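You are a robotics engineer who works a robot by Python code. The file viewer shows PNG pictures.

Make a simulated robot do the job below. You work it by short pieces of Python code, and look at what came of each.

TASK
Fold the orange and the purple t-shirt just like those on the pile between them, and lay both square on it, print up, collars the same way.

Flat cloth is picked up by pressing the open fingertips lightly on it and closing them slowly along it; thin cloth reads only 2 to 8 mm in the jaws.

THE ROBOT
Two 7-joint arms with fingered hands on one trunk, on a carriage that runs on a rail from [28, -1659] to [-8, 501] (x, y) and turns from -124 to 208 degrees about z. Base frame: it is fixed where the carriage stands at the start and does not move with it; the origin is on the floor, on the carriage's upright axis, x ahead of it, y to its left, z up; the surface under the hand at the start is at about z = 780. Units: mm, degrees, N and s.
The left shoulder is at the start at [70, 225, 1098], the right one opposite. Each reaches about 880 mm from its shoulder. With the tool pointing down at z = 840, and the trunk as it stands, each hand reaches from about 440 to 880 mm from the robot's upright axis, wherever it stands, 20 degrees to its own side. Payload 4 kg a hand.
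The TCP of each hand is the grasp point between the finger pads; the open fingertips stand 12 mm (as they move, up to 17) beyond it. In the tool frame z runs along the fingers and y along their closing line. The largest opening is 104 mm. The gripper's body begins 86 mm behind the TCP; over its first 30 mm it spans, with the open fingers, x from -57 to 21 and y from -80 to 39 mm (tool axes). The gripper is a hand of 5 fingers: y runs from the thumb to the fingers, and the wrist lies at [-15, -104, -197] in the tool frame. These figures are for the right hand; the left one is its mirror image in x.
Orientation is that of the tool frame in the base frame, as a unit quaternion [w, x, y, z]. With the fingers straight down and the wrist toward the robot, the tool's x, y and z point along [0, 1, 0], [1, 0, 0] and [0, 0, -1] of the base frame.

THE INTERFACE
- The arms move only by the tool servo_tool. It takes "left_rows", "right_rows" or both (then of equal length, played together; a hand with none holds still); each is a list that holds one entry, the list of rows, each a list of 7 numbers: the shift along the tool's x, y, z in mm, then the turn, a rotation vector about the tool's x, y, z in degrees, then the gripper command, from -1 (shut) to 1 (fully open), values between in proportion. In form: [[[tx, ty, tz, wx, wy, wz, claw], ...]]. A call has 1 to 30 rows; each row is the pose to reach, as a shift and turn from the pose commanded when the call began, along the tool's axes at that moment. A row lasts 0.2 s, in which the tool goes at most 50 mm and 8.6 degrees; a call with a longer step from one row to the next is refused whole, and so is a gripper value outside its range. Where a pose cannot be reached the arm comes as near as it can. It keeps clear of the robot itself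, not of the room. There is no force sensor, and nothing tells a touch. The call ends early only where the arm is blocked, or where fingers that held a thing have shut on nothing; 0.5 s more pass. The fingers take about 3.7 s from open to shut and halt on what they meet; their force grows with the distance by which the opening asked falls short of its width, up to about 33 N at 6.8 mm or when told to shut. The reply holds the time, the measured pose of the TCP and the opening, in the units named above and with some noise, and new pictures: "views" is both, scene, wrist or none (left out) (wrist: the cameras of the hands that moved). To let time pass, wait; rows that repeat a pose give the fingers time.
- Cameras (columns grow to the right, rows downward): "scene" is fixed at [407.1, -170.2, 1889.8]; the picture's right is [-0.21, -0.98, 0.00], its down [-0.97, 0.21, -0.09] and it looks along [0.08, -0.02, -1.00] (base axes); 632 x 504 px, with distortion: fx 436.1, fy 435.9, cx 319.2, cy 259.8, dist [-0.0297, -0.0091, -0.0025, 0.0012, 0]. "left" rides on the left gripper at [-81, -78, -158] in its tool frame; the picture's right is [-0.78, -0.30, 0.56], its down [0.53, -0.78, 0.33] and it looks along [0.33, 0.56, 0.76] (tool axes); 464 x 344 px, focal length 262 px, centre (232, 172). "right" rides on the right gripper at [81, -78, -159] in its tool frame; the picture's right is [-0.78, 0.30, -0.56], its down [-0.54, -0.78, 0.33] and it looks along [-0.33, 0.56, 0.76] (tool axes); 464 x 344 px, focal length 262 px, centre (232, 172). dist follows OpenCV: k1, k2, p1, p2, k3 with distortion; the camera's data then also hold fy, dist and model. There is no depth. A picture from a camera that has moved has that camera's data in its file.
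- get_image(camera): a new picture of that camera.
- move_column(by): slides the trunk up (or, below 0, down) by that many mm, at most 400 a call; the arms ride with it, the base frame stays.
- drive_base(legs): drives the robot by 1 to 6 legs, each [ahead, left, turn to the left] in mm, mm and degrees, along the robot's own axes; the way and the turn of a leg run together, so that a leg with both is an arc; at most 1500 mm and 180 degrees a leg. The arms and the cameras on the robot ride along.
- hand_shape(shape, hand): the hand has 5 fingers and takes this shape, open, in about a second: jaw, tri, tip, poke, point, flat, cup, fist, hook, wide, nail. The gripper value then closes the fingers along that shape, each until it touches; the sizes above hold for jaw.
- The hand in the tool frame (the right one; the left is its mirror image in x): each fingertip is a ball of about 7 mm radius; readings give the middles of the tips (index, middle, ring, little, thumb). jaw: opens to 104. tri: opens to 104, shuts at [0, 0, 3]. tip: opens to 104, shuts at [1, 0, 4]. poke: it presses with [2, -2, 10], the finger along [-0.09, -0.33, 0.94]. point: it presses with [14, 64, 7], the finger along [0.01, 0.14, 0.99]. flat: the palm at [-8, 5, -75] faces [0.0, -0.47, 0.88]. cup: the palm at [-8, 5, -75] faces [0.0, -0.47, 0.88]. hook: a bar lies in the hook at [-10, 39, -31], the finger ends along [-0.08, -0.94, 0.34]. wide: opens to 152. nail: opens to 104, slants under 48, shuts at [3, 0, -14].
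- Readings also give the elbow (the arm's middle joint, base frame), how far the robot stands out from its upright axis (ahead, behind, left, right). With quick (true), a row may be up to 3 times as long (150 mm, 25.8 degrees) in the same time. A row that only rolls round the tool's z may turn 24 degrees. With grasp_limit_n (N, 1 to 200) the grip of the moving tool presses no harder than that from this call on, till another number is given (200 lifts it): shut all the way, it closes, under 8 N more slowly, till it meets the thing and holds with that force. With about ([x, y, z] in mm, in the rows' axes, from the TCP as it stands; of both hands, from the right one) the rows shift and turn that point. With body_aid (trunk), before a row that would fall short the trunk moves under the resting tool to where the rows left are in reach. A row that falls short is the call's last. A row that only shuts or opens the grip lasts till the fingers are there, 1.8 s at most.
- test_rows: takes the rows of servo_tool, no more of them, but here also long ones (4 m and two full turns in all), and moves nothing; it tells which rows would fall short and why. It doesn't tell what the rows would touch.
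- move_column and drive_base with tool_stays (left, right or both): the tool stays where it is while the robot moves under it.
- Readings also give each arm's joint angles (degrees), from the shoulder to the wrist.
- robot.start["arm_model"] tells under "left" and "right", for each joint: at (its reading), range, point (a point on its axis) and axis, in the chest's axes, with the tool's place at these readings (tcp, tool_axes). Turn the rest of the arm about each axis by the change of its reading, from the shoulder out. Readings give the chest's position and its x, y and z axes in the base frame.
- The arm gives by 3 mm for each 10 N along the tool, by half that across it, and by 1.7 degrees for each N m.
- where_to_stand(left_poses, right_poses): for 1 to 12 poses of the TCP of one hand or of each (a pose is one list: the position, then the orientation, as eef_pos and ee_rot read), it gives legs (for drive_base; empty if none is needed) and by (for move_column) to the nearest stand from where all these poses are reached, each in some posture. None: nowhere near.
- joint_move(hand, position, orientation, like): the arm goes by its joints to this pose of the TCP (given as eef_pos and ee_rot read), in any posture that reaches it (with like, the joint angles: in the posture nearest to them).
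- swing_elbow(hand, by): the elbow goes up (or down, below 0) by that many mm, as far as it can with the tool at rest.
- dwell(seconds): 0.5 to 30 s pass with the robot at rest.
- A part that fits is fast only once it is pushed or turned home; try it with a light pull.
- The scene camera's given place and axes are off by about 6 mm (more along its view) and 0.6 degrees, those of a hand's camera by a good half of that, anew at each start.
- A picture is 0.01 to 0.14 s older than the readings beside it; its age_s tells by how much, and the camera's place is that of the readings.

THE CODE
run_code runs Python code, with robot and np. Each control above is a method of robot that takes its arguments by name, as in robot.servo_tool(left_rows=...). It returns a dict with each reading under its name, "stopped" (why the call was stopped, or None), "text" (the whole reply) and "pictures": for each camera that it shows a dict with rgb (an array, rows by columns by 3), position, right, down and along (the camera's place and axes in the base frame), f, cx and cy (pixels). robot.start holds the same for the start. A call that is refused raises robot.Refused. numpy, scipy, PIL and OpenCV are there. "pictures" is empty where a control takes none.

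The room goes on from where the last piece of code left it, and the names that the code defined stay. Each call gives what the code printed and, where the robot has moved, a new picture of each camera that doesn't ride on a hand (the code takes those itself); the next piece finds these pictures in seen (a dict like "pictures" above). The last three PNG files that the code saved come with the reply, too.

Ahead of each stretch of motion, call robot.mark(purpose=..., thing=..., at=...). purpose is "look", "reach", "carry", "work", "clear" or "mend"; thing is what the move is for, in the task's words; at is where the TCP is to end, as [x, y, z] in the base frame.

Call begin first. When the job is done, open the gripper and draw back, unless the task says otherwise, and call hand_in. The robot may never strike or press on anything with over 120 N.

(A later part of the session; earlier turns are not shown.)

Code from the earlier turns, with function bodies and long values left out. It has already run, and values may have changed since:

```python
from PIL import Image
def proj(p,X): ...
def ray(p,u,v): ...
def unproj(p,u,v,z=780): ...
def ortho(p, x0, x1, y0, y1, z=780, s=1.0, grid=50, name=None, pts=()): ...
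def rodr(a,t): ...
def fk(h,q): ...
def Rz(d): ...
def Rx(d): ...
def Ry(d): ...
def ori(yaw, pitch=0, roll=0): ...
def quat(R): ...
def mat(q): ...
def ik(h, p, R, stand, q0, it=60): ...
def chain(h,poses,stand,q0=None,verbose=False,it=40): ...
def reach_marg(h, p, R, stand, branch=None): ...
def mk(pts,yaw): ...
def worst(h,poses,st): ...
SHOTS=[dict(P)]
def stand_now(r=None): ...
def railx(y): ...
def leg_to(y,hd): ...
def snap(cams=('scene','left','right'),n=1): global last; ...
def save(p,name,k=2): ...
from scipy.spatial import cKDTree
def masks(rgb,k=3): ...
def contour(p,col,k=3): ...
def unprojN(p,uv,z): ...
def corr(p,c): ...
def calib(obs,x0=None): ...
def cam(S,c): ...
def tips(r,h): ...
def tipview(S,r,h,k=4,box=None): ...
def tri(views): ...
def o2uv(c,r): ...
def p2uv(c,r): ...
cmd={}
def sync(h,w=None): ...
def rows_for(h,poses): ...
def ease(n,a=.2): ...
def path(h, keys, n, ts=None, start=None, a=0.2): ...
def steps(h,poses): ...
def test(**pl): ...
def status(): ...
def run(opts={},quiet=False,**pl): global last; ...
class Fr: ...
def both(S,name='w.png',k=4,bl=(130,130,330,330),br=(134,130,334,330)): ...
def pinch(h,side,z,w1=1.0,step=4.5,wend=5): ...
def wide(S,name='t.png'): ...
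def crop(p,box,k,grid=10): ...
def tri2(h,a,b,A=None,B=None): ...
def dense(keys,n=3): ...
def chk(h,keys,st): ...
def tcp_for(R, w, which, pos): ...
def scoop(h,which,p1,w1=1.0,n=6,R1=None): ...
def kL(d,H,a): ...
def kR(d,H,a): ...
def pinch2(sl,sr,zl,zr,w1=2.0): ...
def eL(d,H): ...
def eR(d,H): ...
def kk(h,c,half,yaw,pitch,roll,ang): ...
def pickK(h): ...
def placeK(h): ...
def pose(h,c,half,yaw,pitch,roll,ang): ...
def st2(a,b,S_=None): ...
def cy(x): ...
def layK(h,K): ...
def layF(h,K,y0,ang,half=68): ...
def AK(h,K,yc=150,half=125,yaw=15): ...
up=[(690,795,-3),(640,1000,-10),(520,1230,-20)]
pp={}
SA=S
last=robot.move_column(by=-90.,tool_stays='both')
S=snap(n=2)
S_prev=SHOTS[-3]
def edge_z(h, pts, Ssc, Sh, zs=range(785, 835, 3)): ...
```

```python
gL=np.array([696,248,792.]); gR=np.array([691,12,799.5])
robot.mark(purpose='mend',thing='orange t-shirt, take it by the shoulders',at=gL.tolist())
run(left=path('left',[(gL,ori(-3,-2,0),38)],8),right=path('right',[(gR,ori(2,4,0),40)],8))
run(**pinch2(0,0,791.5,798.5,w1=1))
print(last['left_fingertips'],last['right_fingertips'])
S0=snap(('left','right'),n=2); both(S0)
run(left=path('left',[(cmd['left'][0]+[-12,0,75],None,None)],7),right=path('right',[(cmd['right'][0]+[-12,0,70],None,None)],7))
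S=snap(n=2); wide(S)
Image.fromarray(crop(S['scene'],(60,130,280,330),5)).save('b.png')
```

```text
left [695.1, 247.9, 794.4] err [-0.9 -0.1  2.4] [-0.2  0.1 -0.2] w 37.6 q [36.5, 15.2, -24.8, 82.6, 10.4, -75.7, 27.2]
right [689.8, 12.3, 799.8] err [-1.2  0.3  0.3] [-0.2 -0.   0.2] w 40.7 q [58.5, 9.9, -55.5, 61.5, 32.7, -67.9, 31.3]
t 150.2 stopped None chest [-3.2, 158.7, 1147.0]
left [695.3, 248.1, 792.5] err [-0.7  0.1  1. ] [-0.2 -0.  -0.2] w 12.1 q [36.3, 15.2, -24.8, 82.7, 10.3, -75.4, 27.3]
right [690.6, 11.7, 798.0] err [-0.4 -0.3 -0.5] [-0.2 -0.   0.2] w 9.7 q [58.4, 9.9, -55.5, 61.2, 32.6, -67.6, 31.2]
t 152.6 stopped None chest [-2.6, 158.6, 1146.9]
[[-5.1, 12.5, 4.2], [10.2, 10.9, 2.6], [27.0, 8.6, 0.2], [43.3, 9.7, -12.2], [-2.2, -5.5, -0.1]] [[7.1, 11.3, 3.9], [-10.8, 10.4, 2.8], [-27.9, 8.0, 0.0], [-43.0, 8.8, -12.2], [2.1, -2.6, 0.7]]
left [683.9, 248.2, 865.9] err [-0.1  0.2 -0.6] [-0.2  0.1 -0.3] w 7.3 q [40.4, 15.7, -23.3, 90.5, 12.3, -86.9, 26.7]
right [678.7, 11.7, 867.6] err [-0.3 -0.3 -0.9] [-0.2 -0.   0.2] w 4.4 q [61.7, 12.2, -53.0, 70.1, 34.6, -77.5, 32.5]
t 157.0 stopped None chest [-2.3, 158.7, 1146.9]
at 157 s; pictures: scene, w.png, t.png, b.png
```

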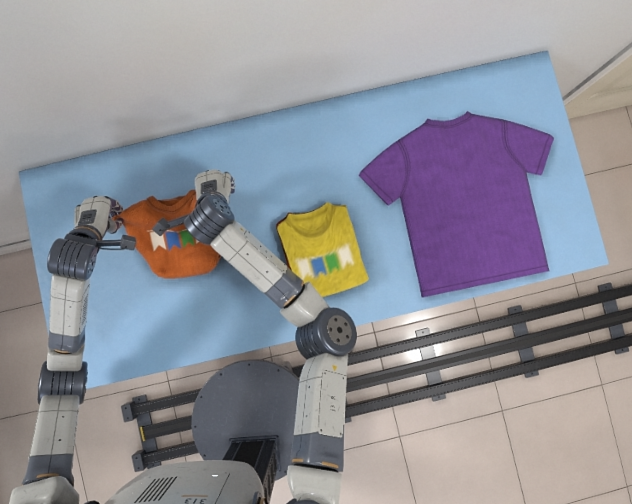

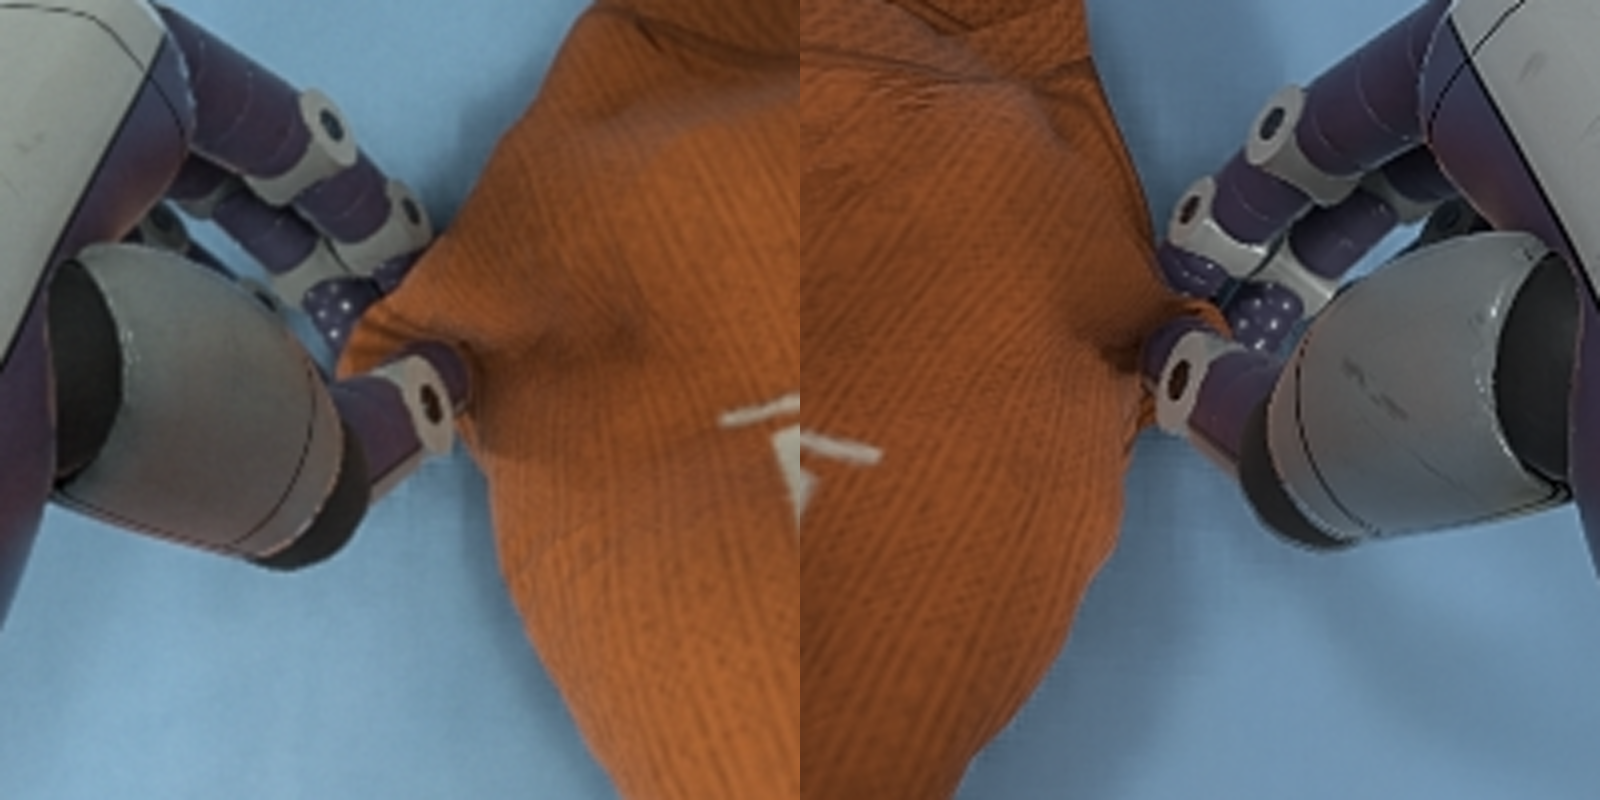

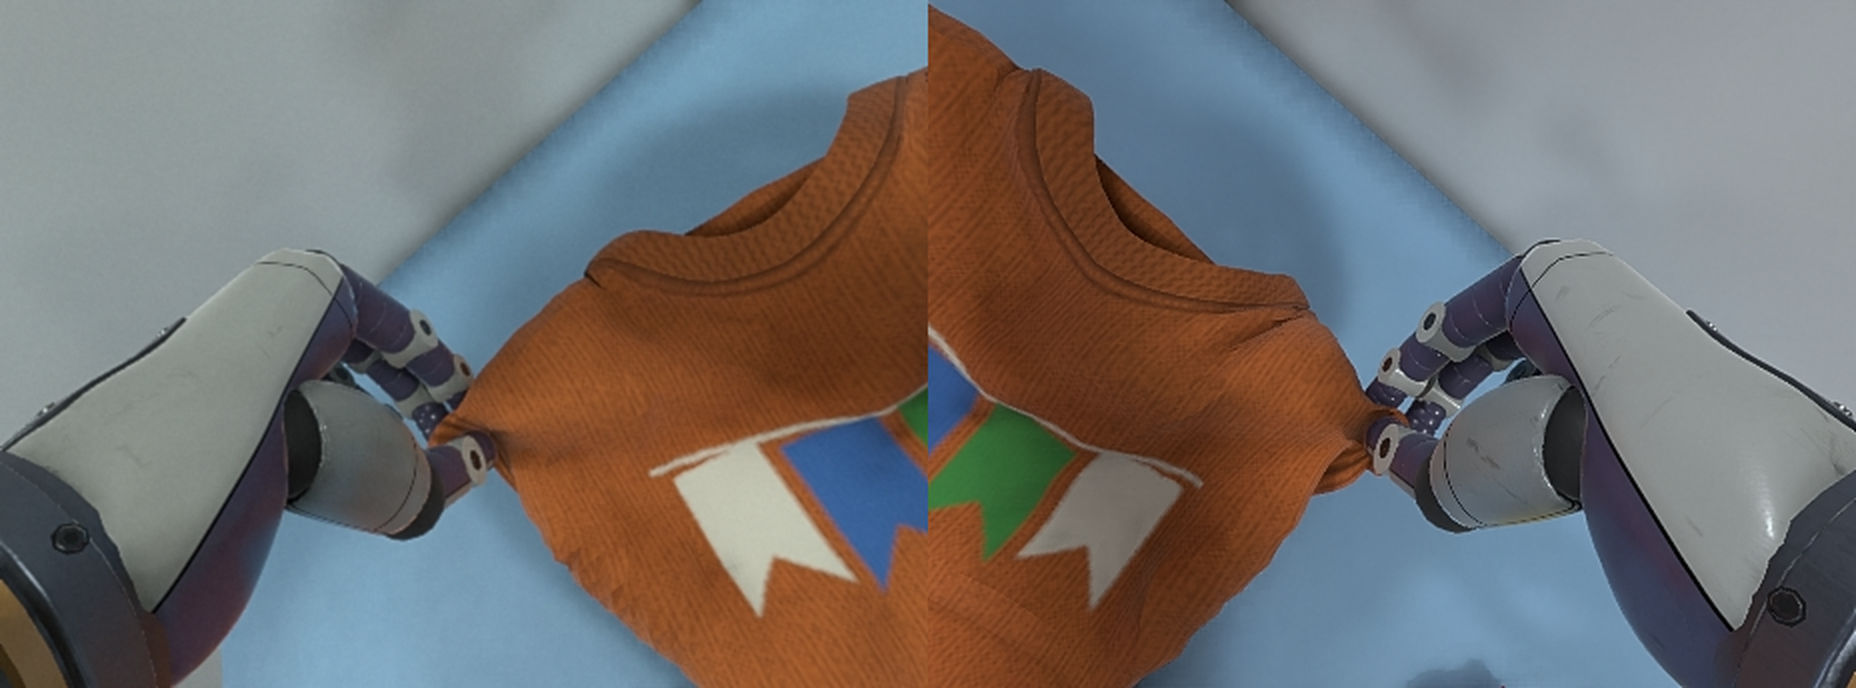

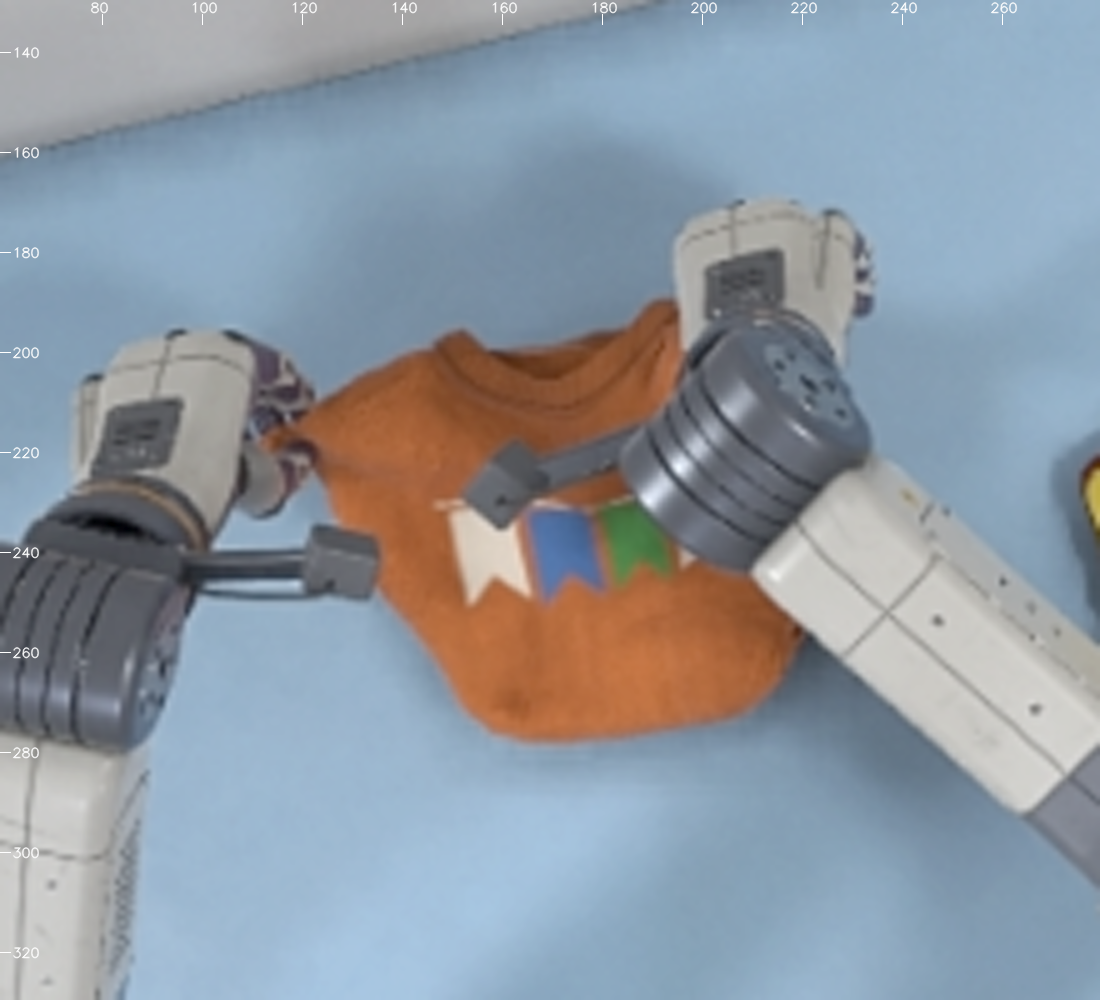

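```python
def AP(h,K,half=123,yaw=8): return [pose(h,[x,y,z],half,yaw,pt,3,0)+(None,) for x,y,z,pt in K]
K=[(610,142,1000,-6),(530,165,1140,-4),(470,185,1225,0)]
pp={h:path(h,AP(h,K),20) for h in ['left','right']}
r=test(**pp)
if 'short' not in r['text']:
    robot.mark(purpose='mend',thing='orange t-shirt, lift it by the shoulders and lay it flat',at=pp['left'][-1][0].tolist())
    run(**pp)
S=snap(n=2); wide(S)
Image.fromarray(crop(S['scene'],(0,160,260,400),4)).save('b.png')
```

```text
left steps (np.float64(26.6), np.float64(1.1))
right steps (np.float64(27.5), np.float64(1.8))
every row is in reach
left fingertips at the last pose, as now bent (base frame): [[481.0, 300.0, 1221.0], [481.0, 317.0, 1221.0], [479.0, 334.0, 1223.0], [483.0, 349.0, 1234.0], [464.0, 306.0, 1224.0]]
right fingertips at the last pose, as now bent (base frame): [[480.0, 71.0, 1220.0], [479.0, 53.0, 1221.0], [478.0, 35.0, 1223.0], [482.0, 20.0, 1234.0], [468.0, 63.0, 1224.0]]
left [470.1, 307.7, 1225.0] err [ 0.1 -0.3  0. ] [0.  0.2 0. ] w 7.0 q [101.5, 49.4, -47.5, 115.5, 85.2, -115.2, 61.2]
right [470.2, 62.6, 1224.4] err [ 0.2  0.6 -0.6] [ 0.  -0.1 -0.1] w 4.4 q [109.6, 26.0, -63.5, 102.9, 83.4, -100.1, 61.3]
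t 161.8 stopped None chest [-2.3, 158.5, 1147.6]
at 164 s; pictures: scene, t.png, b.png
```

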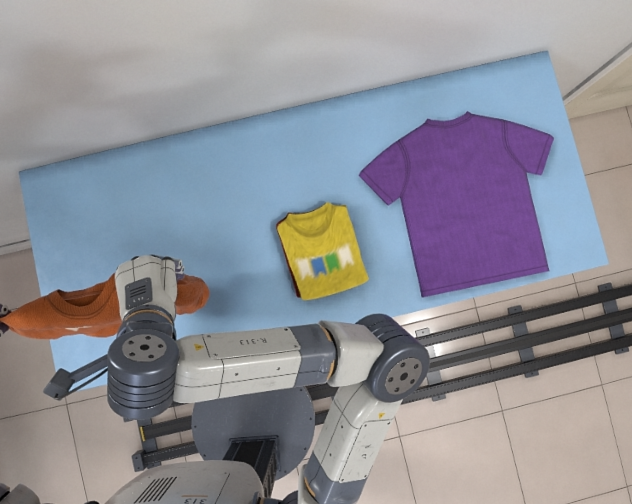

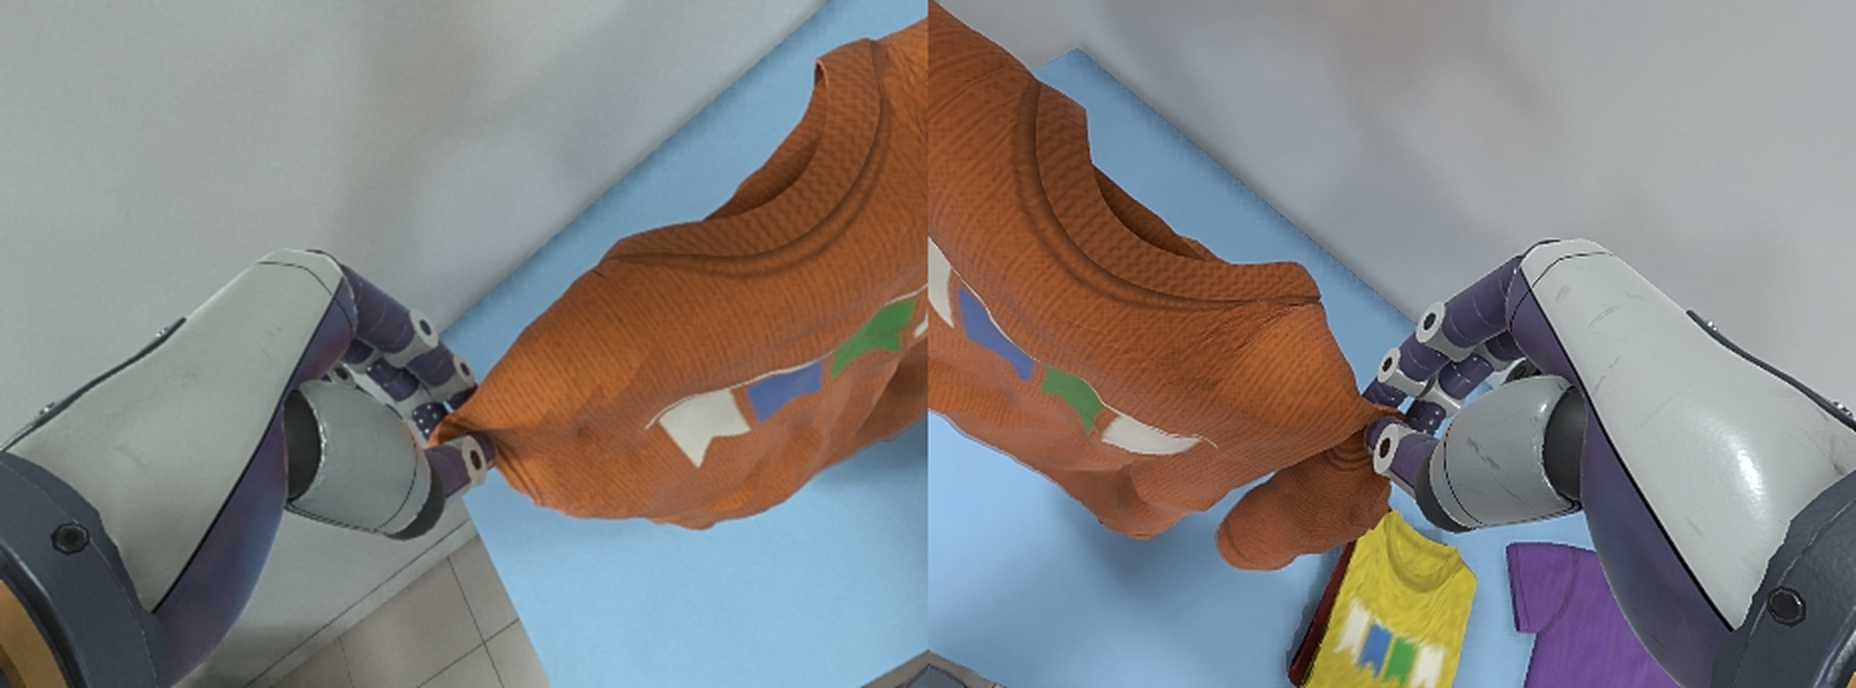

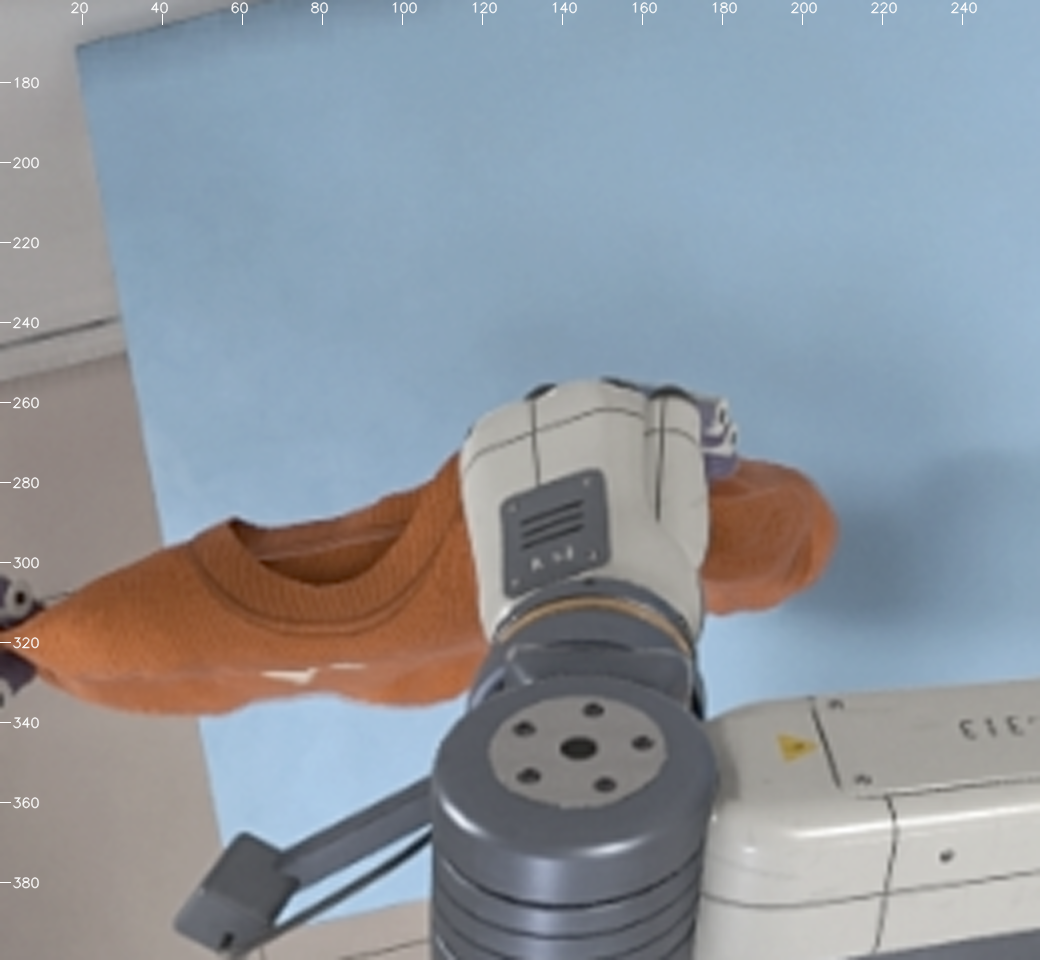

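```python
print('right bulge',tri([(cam(S,'right'),(160,283)),(cam(S,'scene'),(196,310))]),tri([(cam(S,'right'),(195,276)),(cam(S,'scene'),(208,292))]))
print('left low',st2((350,264),(105,269)))
Image.fromarray(np.hstack([crop(S['left'],(224,130,464,300),3.6),crop(S['right'],(0,130,240,300),3.6)])).save('a.png')
K=[(400,195,1222,8),(352,198,1203,16),(400,198,1176,16),(500,198,1092,10),(620,198,975,4)]
pp={h:path(h,AP(h,K),28,a=.12) for h in ['left','right']}
r=test(**pp)
```

```text
right bulge [ 427.62496429   49.03072231 1086.06060485] [ 453.5566437    19.52169071 1090.93550582]
left low (array([ 281.6,  182. , 2153.4]), np.float64(7.9))
left steps (np.float64(27.2), np.float64(2.3))
right steps (np.float64(27.2), np.float64(2.3))
every row is in reach
left fingertips at the last pose, as now bent (base frame): [[631.0, 314.0, 970.0], [630.0, 330.0, 970.0], [628.0, 347.0, 973.0], [633.0, 362.0, 984.0], [613.0, 320.0, 974.0]]
right fingertips at the last pose, as now bent (base frame): [[629.0, 84.0, 969.0], [629.0, 65.0, 970.0], [628.0, 48.0, 973.0], [633.0, 33.0, 984.0], [618.0, 76.0, 974.0]]
at 164 s; pictures: scene, a.png
```

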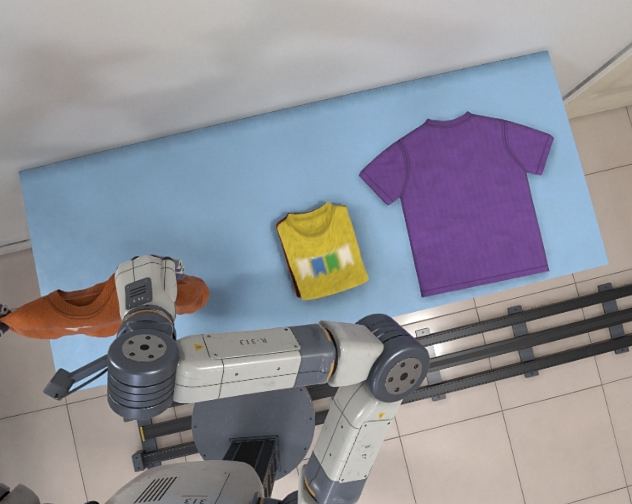

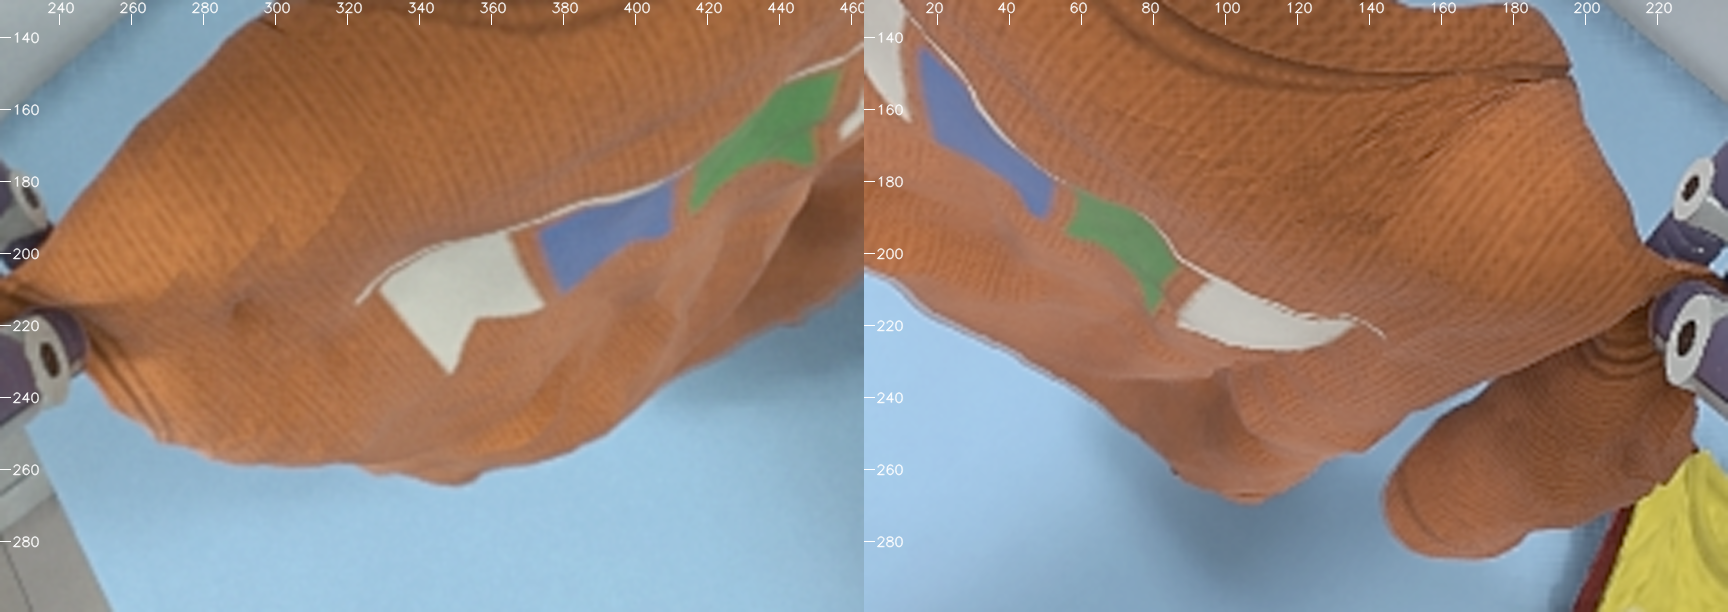

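```python
K=[(400,195,1220,8),(345,198,1198,16),(392,198,1168,16),(500,198,1060,10),(620,198,940,4)]
pp={h:path(h,AP(h,K),28,a=.1) for h in ['left','right']}
r=test(**pp)
if 'short' not in r['text']:
    run(**pp)
    S=snap(n=2); wide(S)
    ortho(cam(S,'scene'),290,890,-110,510,z=785,s=1.8,name='o.png',pts=[last['left_eef_pos'],last['right_eef_pos']]);
```

```text
left steps (np.float64(28.1), np.float64(2.2))
right steps (np.float64(28.1), np.float64(2.2))
every row is in reach
left fingertips at the last pose, as now bent (base frame): [[630.0, 314.0, 935.0], [630.0, 330.0, 935.0], [628.0, 347.0, 938.0], [633.0, 362.0, 949.0], [613.0, 320.0, 939.0]]
right fingertips at the last pose, as now bent (base frame): [[629.0, 84.0, 934.0], [629.0, 65.0, 935.0], [628.0, 48.0, 938.0], [633.0, 33.0, 949.0], [618.0, 76.0, 939.0]]
left [620.0, 321.0, 939.4] err [ 0.   0.  -0.6] [ 0.2  0.1 -0.3] w 7.0 q [87.0, 56.7, -86.5, 104.6, 64.8, -68.0, 53.3]
right [619.9, 75.6, 939.1] err [-0.1  0.6 -0.9] [-0.4  0.1  0.3] w 4.4 q [89.5, 20.3, -89.7, 85.5, 65.0, -67.2, 54.6]
t 170.5 stopped None chest [-2.2, 158.8, 1145.2]
at 171 s; pictures: scene, t.png, o.png
```

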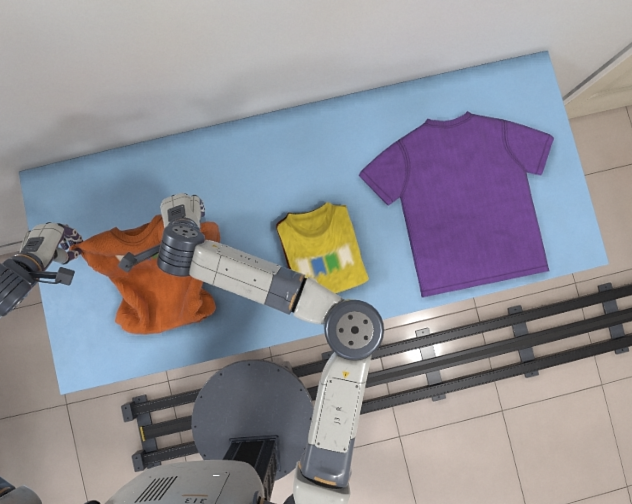

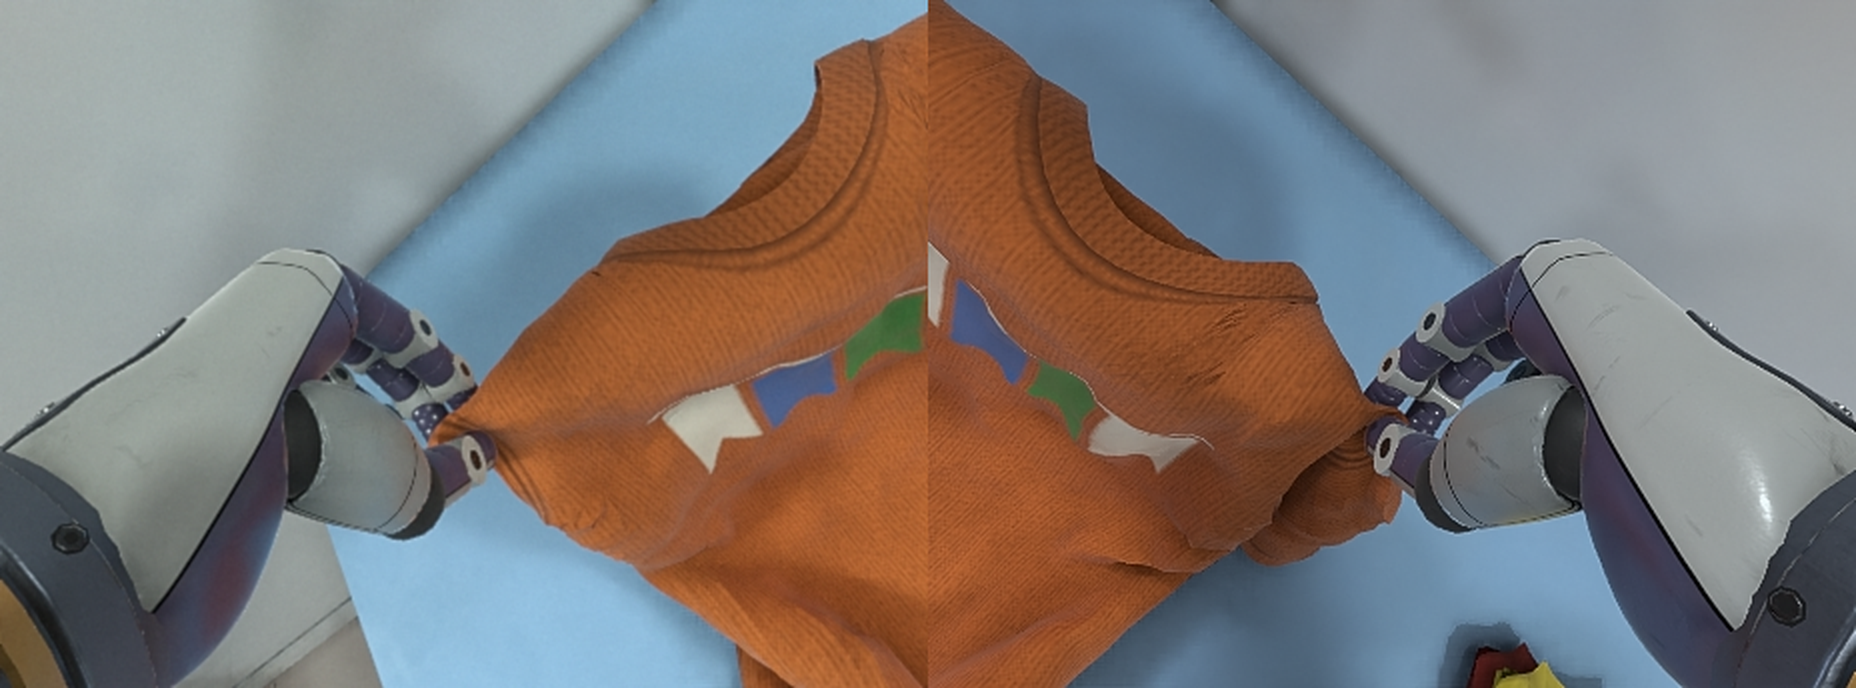

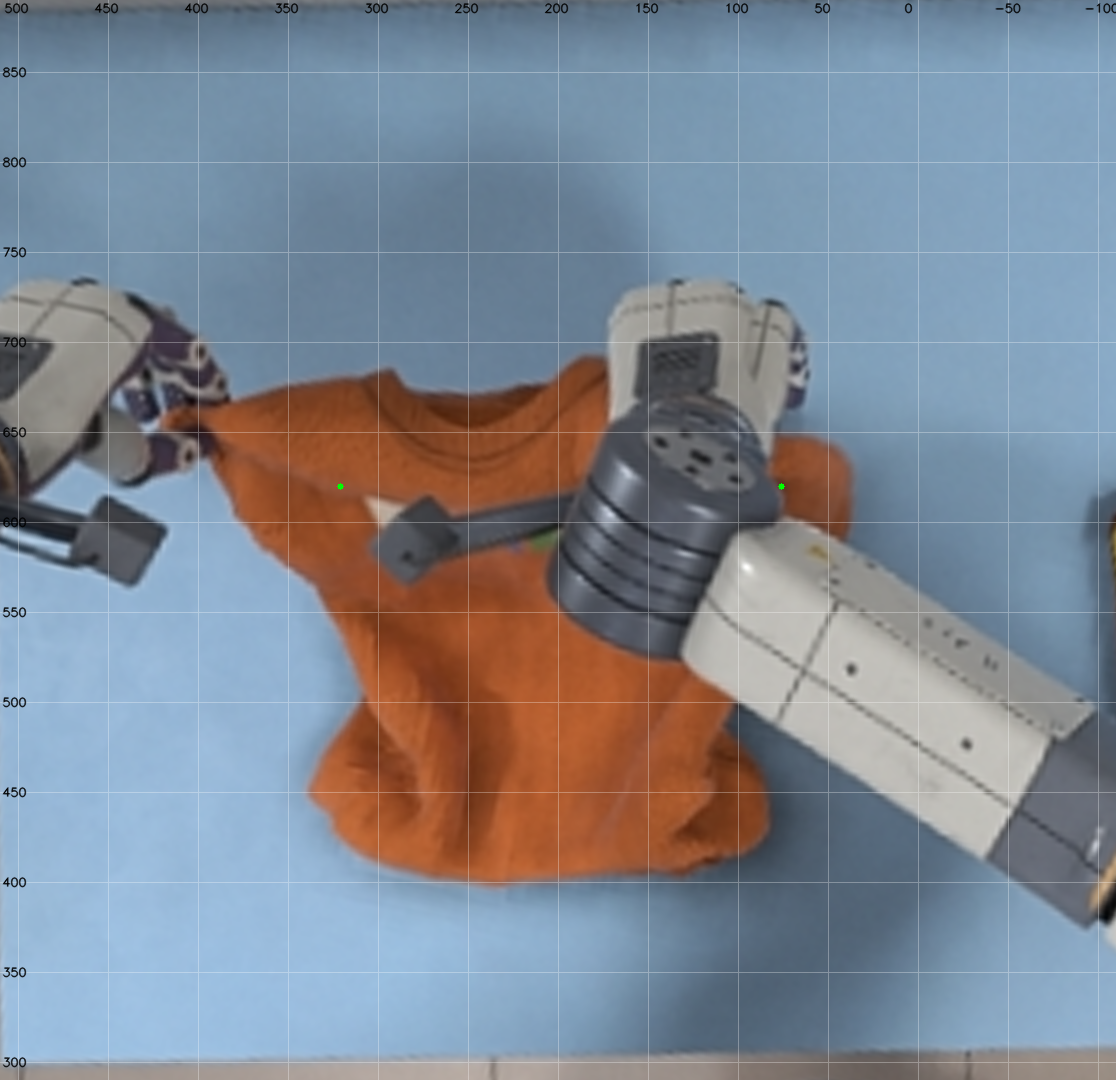

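```python
import inspect
status()
S=snap(['scene','left','right'],1) if False else None
```

```text
left [620.0, 321.0, 939.4] err [ 0.   0.  -0.6] [ 0.2  0.1 -0.3] w 7.0 q [87.0, 56.7, -86.5, 104.6, 64.8, -68.0, 53.3]
right [619.9, 75.6, 939.1] err [-0.1  0.6 -0.9] [-0.4  0.1  0.3] w 4.4 q [89.5, 20.3, -89.7, 85.5, 65.0, -67.2, 54.6]
t 170.5 stopped None chest [-2.2, 158.8, 1145.2]
at 171 s; pictures: none, as the robot has not moved
```

```python
S=snap()
from PIL import Image
Image.fromarray(S['scene']['rgb']).resize((1264,1008),Image.LANCZOS).save('s.png')
wide(S)
a=Image.fromarray(S['left']['rgb']).resize((928,688),Image.LANCZOS); b=Image.fromarray(S['right']['rgb']).resize((928,688),Image.LANCZOS)
im=Image.new('RGB',(1856,688)); im.paste(a,(0,0)); im.paste(b,(928,0)); im.save('w.png')
```

```text
at 171 s; pictures: s.png, t.png, w.png
```

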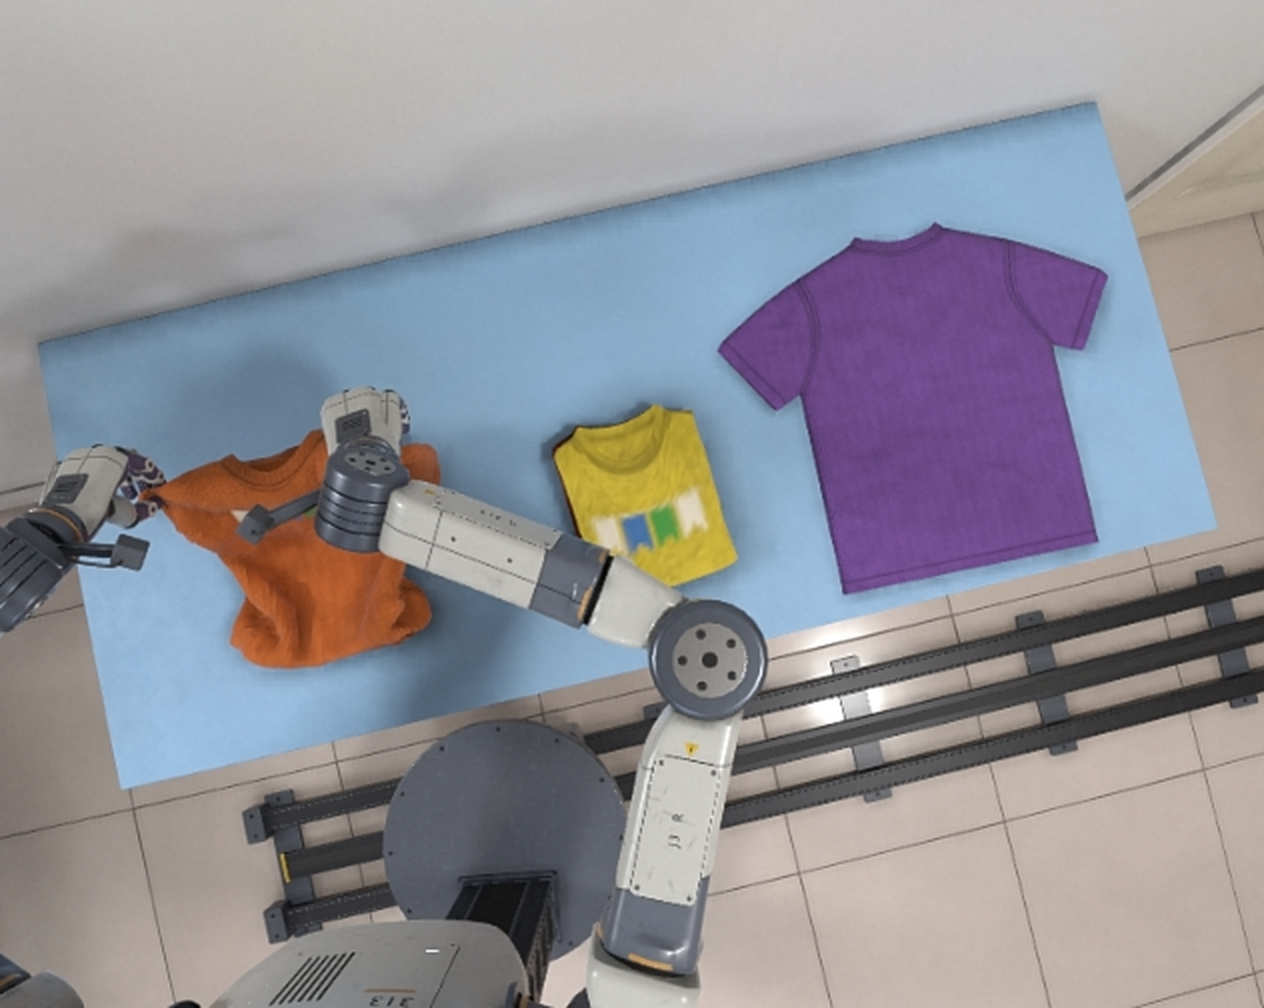

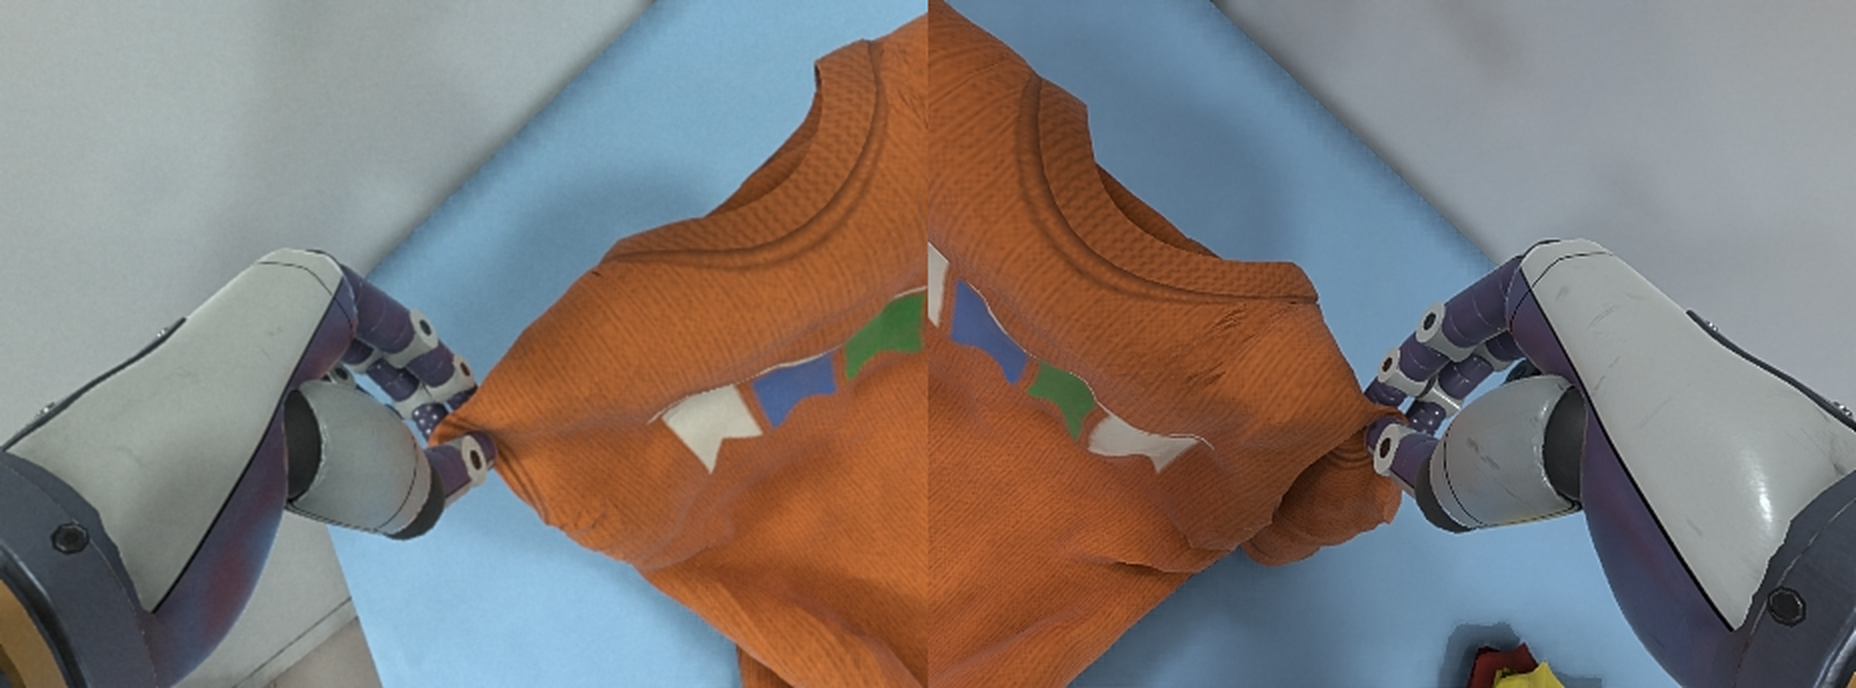

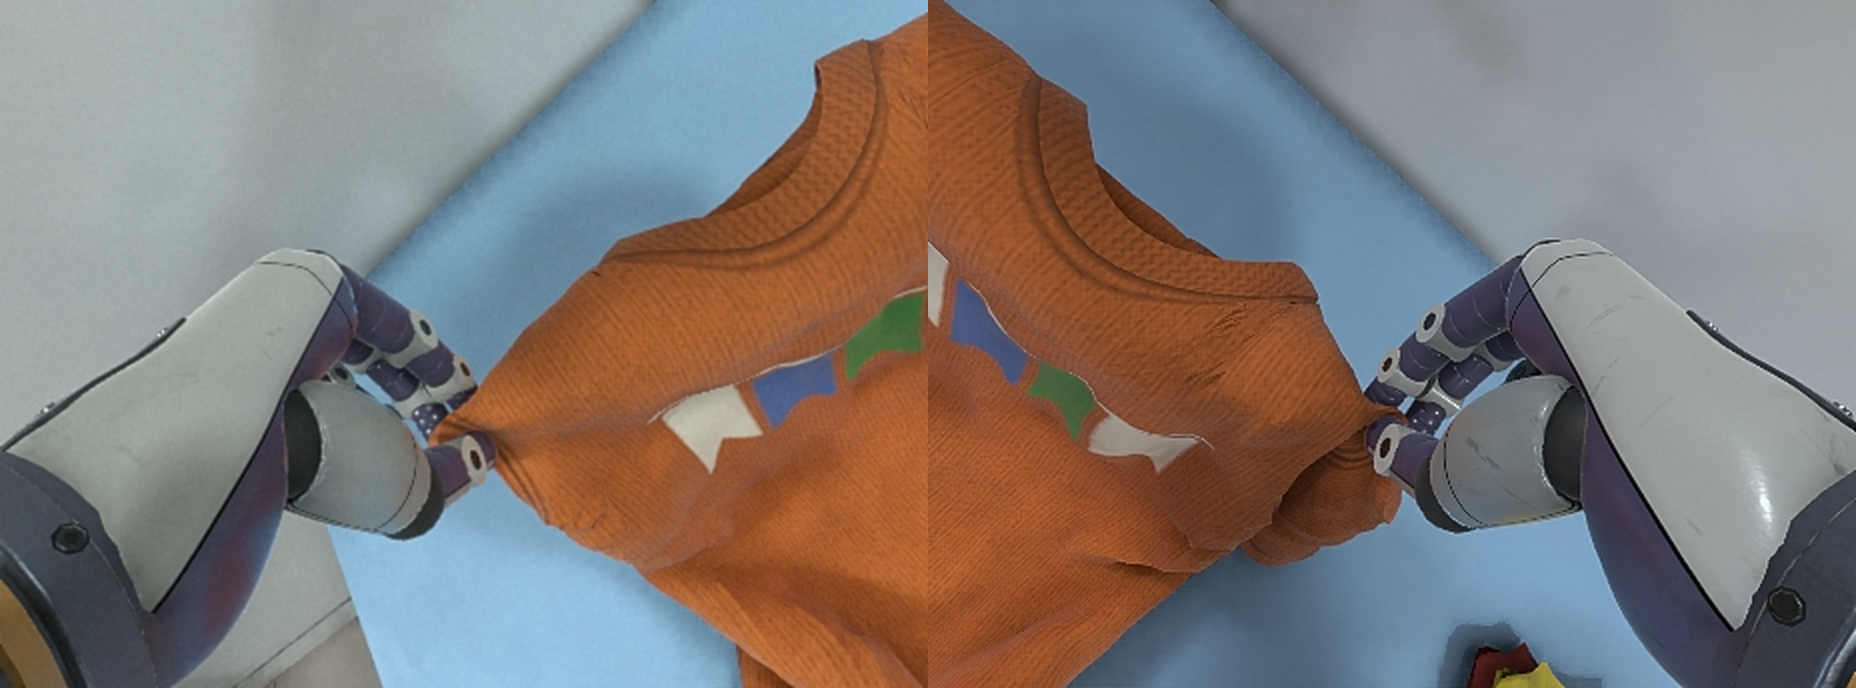

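```python
S=snap(('scene',),6)
c=cam(S,'scene')
o=ortho(c,300,800,-20,440,z=785,s=2.0,name='o.png')
print(type(o))
```

```text
<class 'numpy.ndarray'>
at 171 s; pictures: o.png
```

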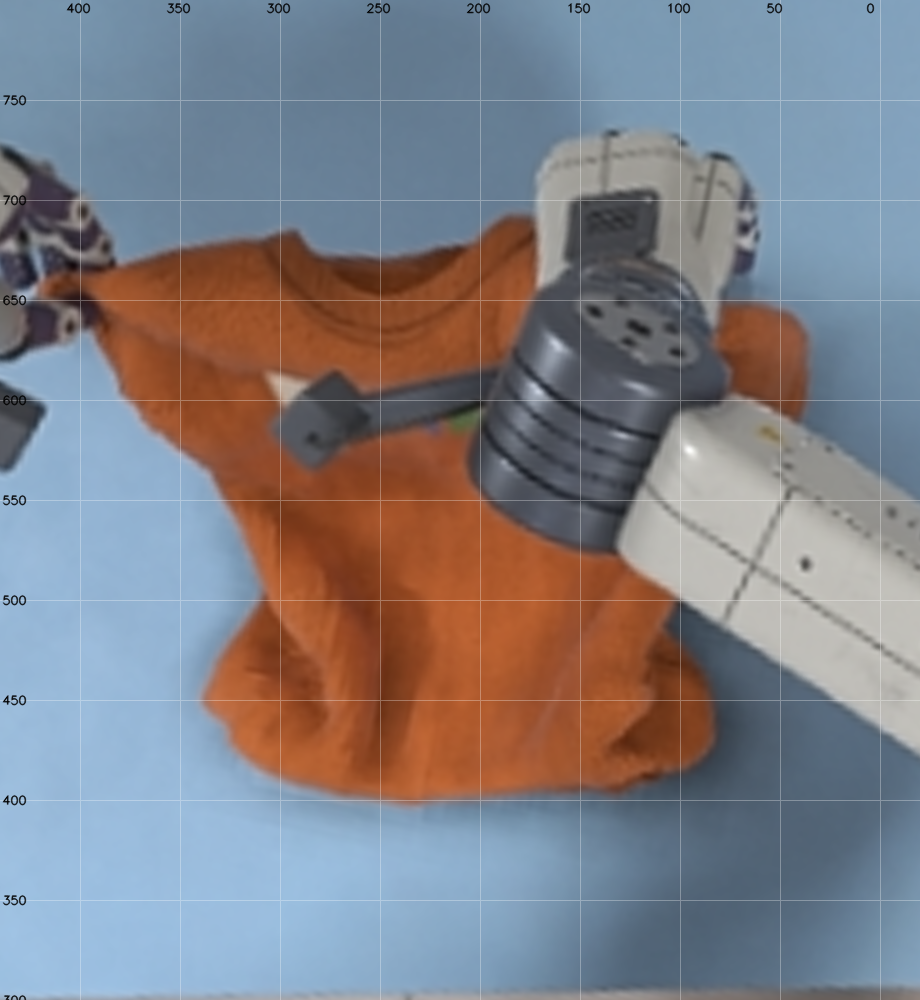

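```python
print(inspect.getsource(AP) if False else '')
K=[(700,198,890,4),(765,198,850,4)]
pl={h:path(h,AP(h,K),8) for h in ['left','right']}
print(pl['left'][-1][0],pl['right'][-1][0], pl['left'][-1][2])
r=test(**pl); print(r['text'][:300])
K2=[(790,198,803,4)]
print(chk('left',[((790,321,803),(-8,4,3))],(0,159,-8,1145)),chk('right',[((790,75,803),(8,4,3))],(0,159,-8,1145)))
```

```text
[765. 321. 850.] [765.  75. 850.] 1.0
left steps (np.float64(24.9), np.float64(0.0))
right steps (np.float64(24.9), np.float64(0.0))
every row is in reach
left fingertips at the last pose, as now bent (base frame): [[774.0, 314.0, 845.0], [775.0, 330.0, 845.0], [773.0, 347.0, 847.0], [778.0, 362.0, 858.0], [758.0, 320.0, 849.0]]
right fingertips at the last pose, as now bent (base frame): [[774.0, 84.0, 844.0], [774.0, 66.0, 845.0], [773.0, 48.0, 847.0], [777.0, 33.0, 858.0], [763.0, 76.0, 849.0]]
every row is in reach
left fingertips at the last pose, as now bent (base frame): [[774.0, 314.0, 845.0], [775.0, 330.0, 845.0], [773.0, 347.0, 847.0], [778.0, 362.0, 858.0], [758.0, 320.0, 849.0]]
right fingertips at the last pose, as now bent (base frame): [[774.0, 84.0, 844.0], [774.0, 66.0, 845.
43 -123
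at 171 s; pictures: scene
```

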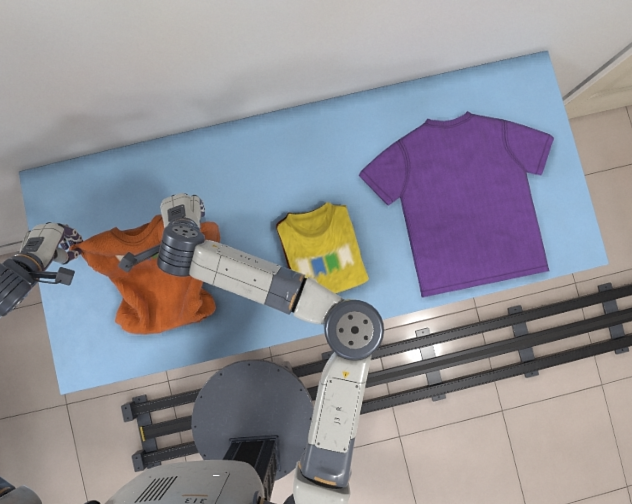

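```python
robot.mark(purpose='mend',thing='orange t-shirt',at=[765,198,850])
run(**pl)
S=snap(n=4)
o=ortho(cam(S,'scene'),300,900,-40,460,z=785,s=1.8,name='o.png')
wide(S)
```

```text
left [764.4, 320.4, 848.9] err [-0.6 -0.6 -1.1] [-0.1  0.  -0.3] w 7.0 q [78.7, 36.7, -86.3, 61.8, 69.3, -52.5, 31.9]
right [764.3, 75.5, 848.7] err [-0.7  0.5 -1.3] [-0.2  0.1  0.3] w 4.4 q [80.6, -11.7, -84.1, 12.9, 77.4, -49.9, 10.4]
t 173.6 stopped None chest [-2.1, 158.6, 1147.1]
at 174 s; pictures: scene, o.png, t.png
```

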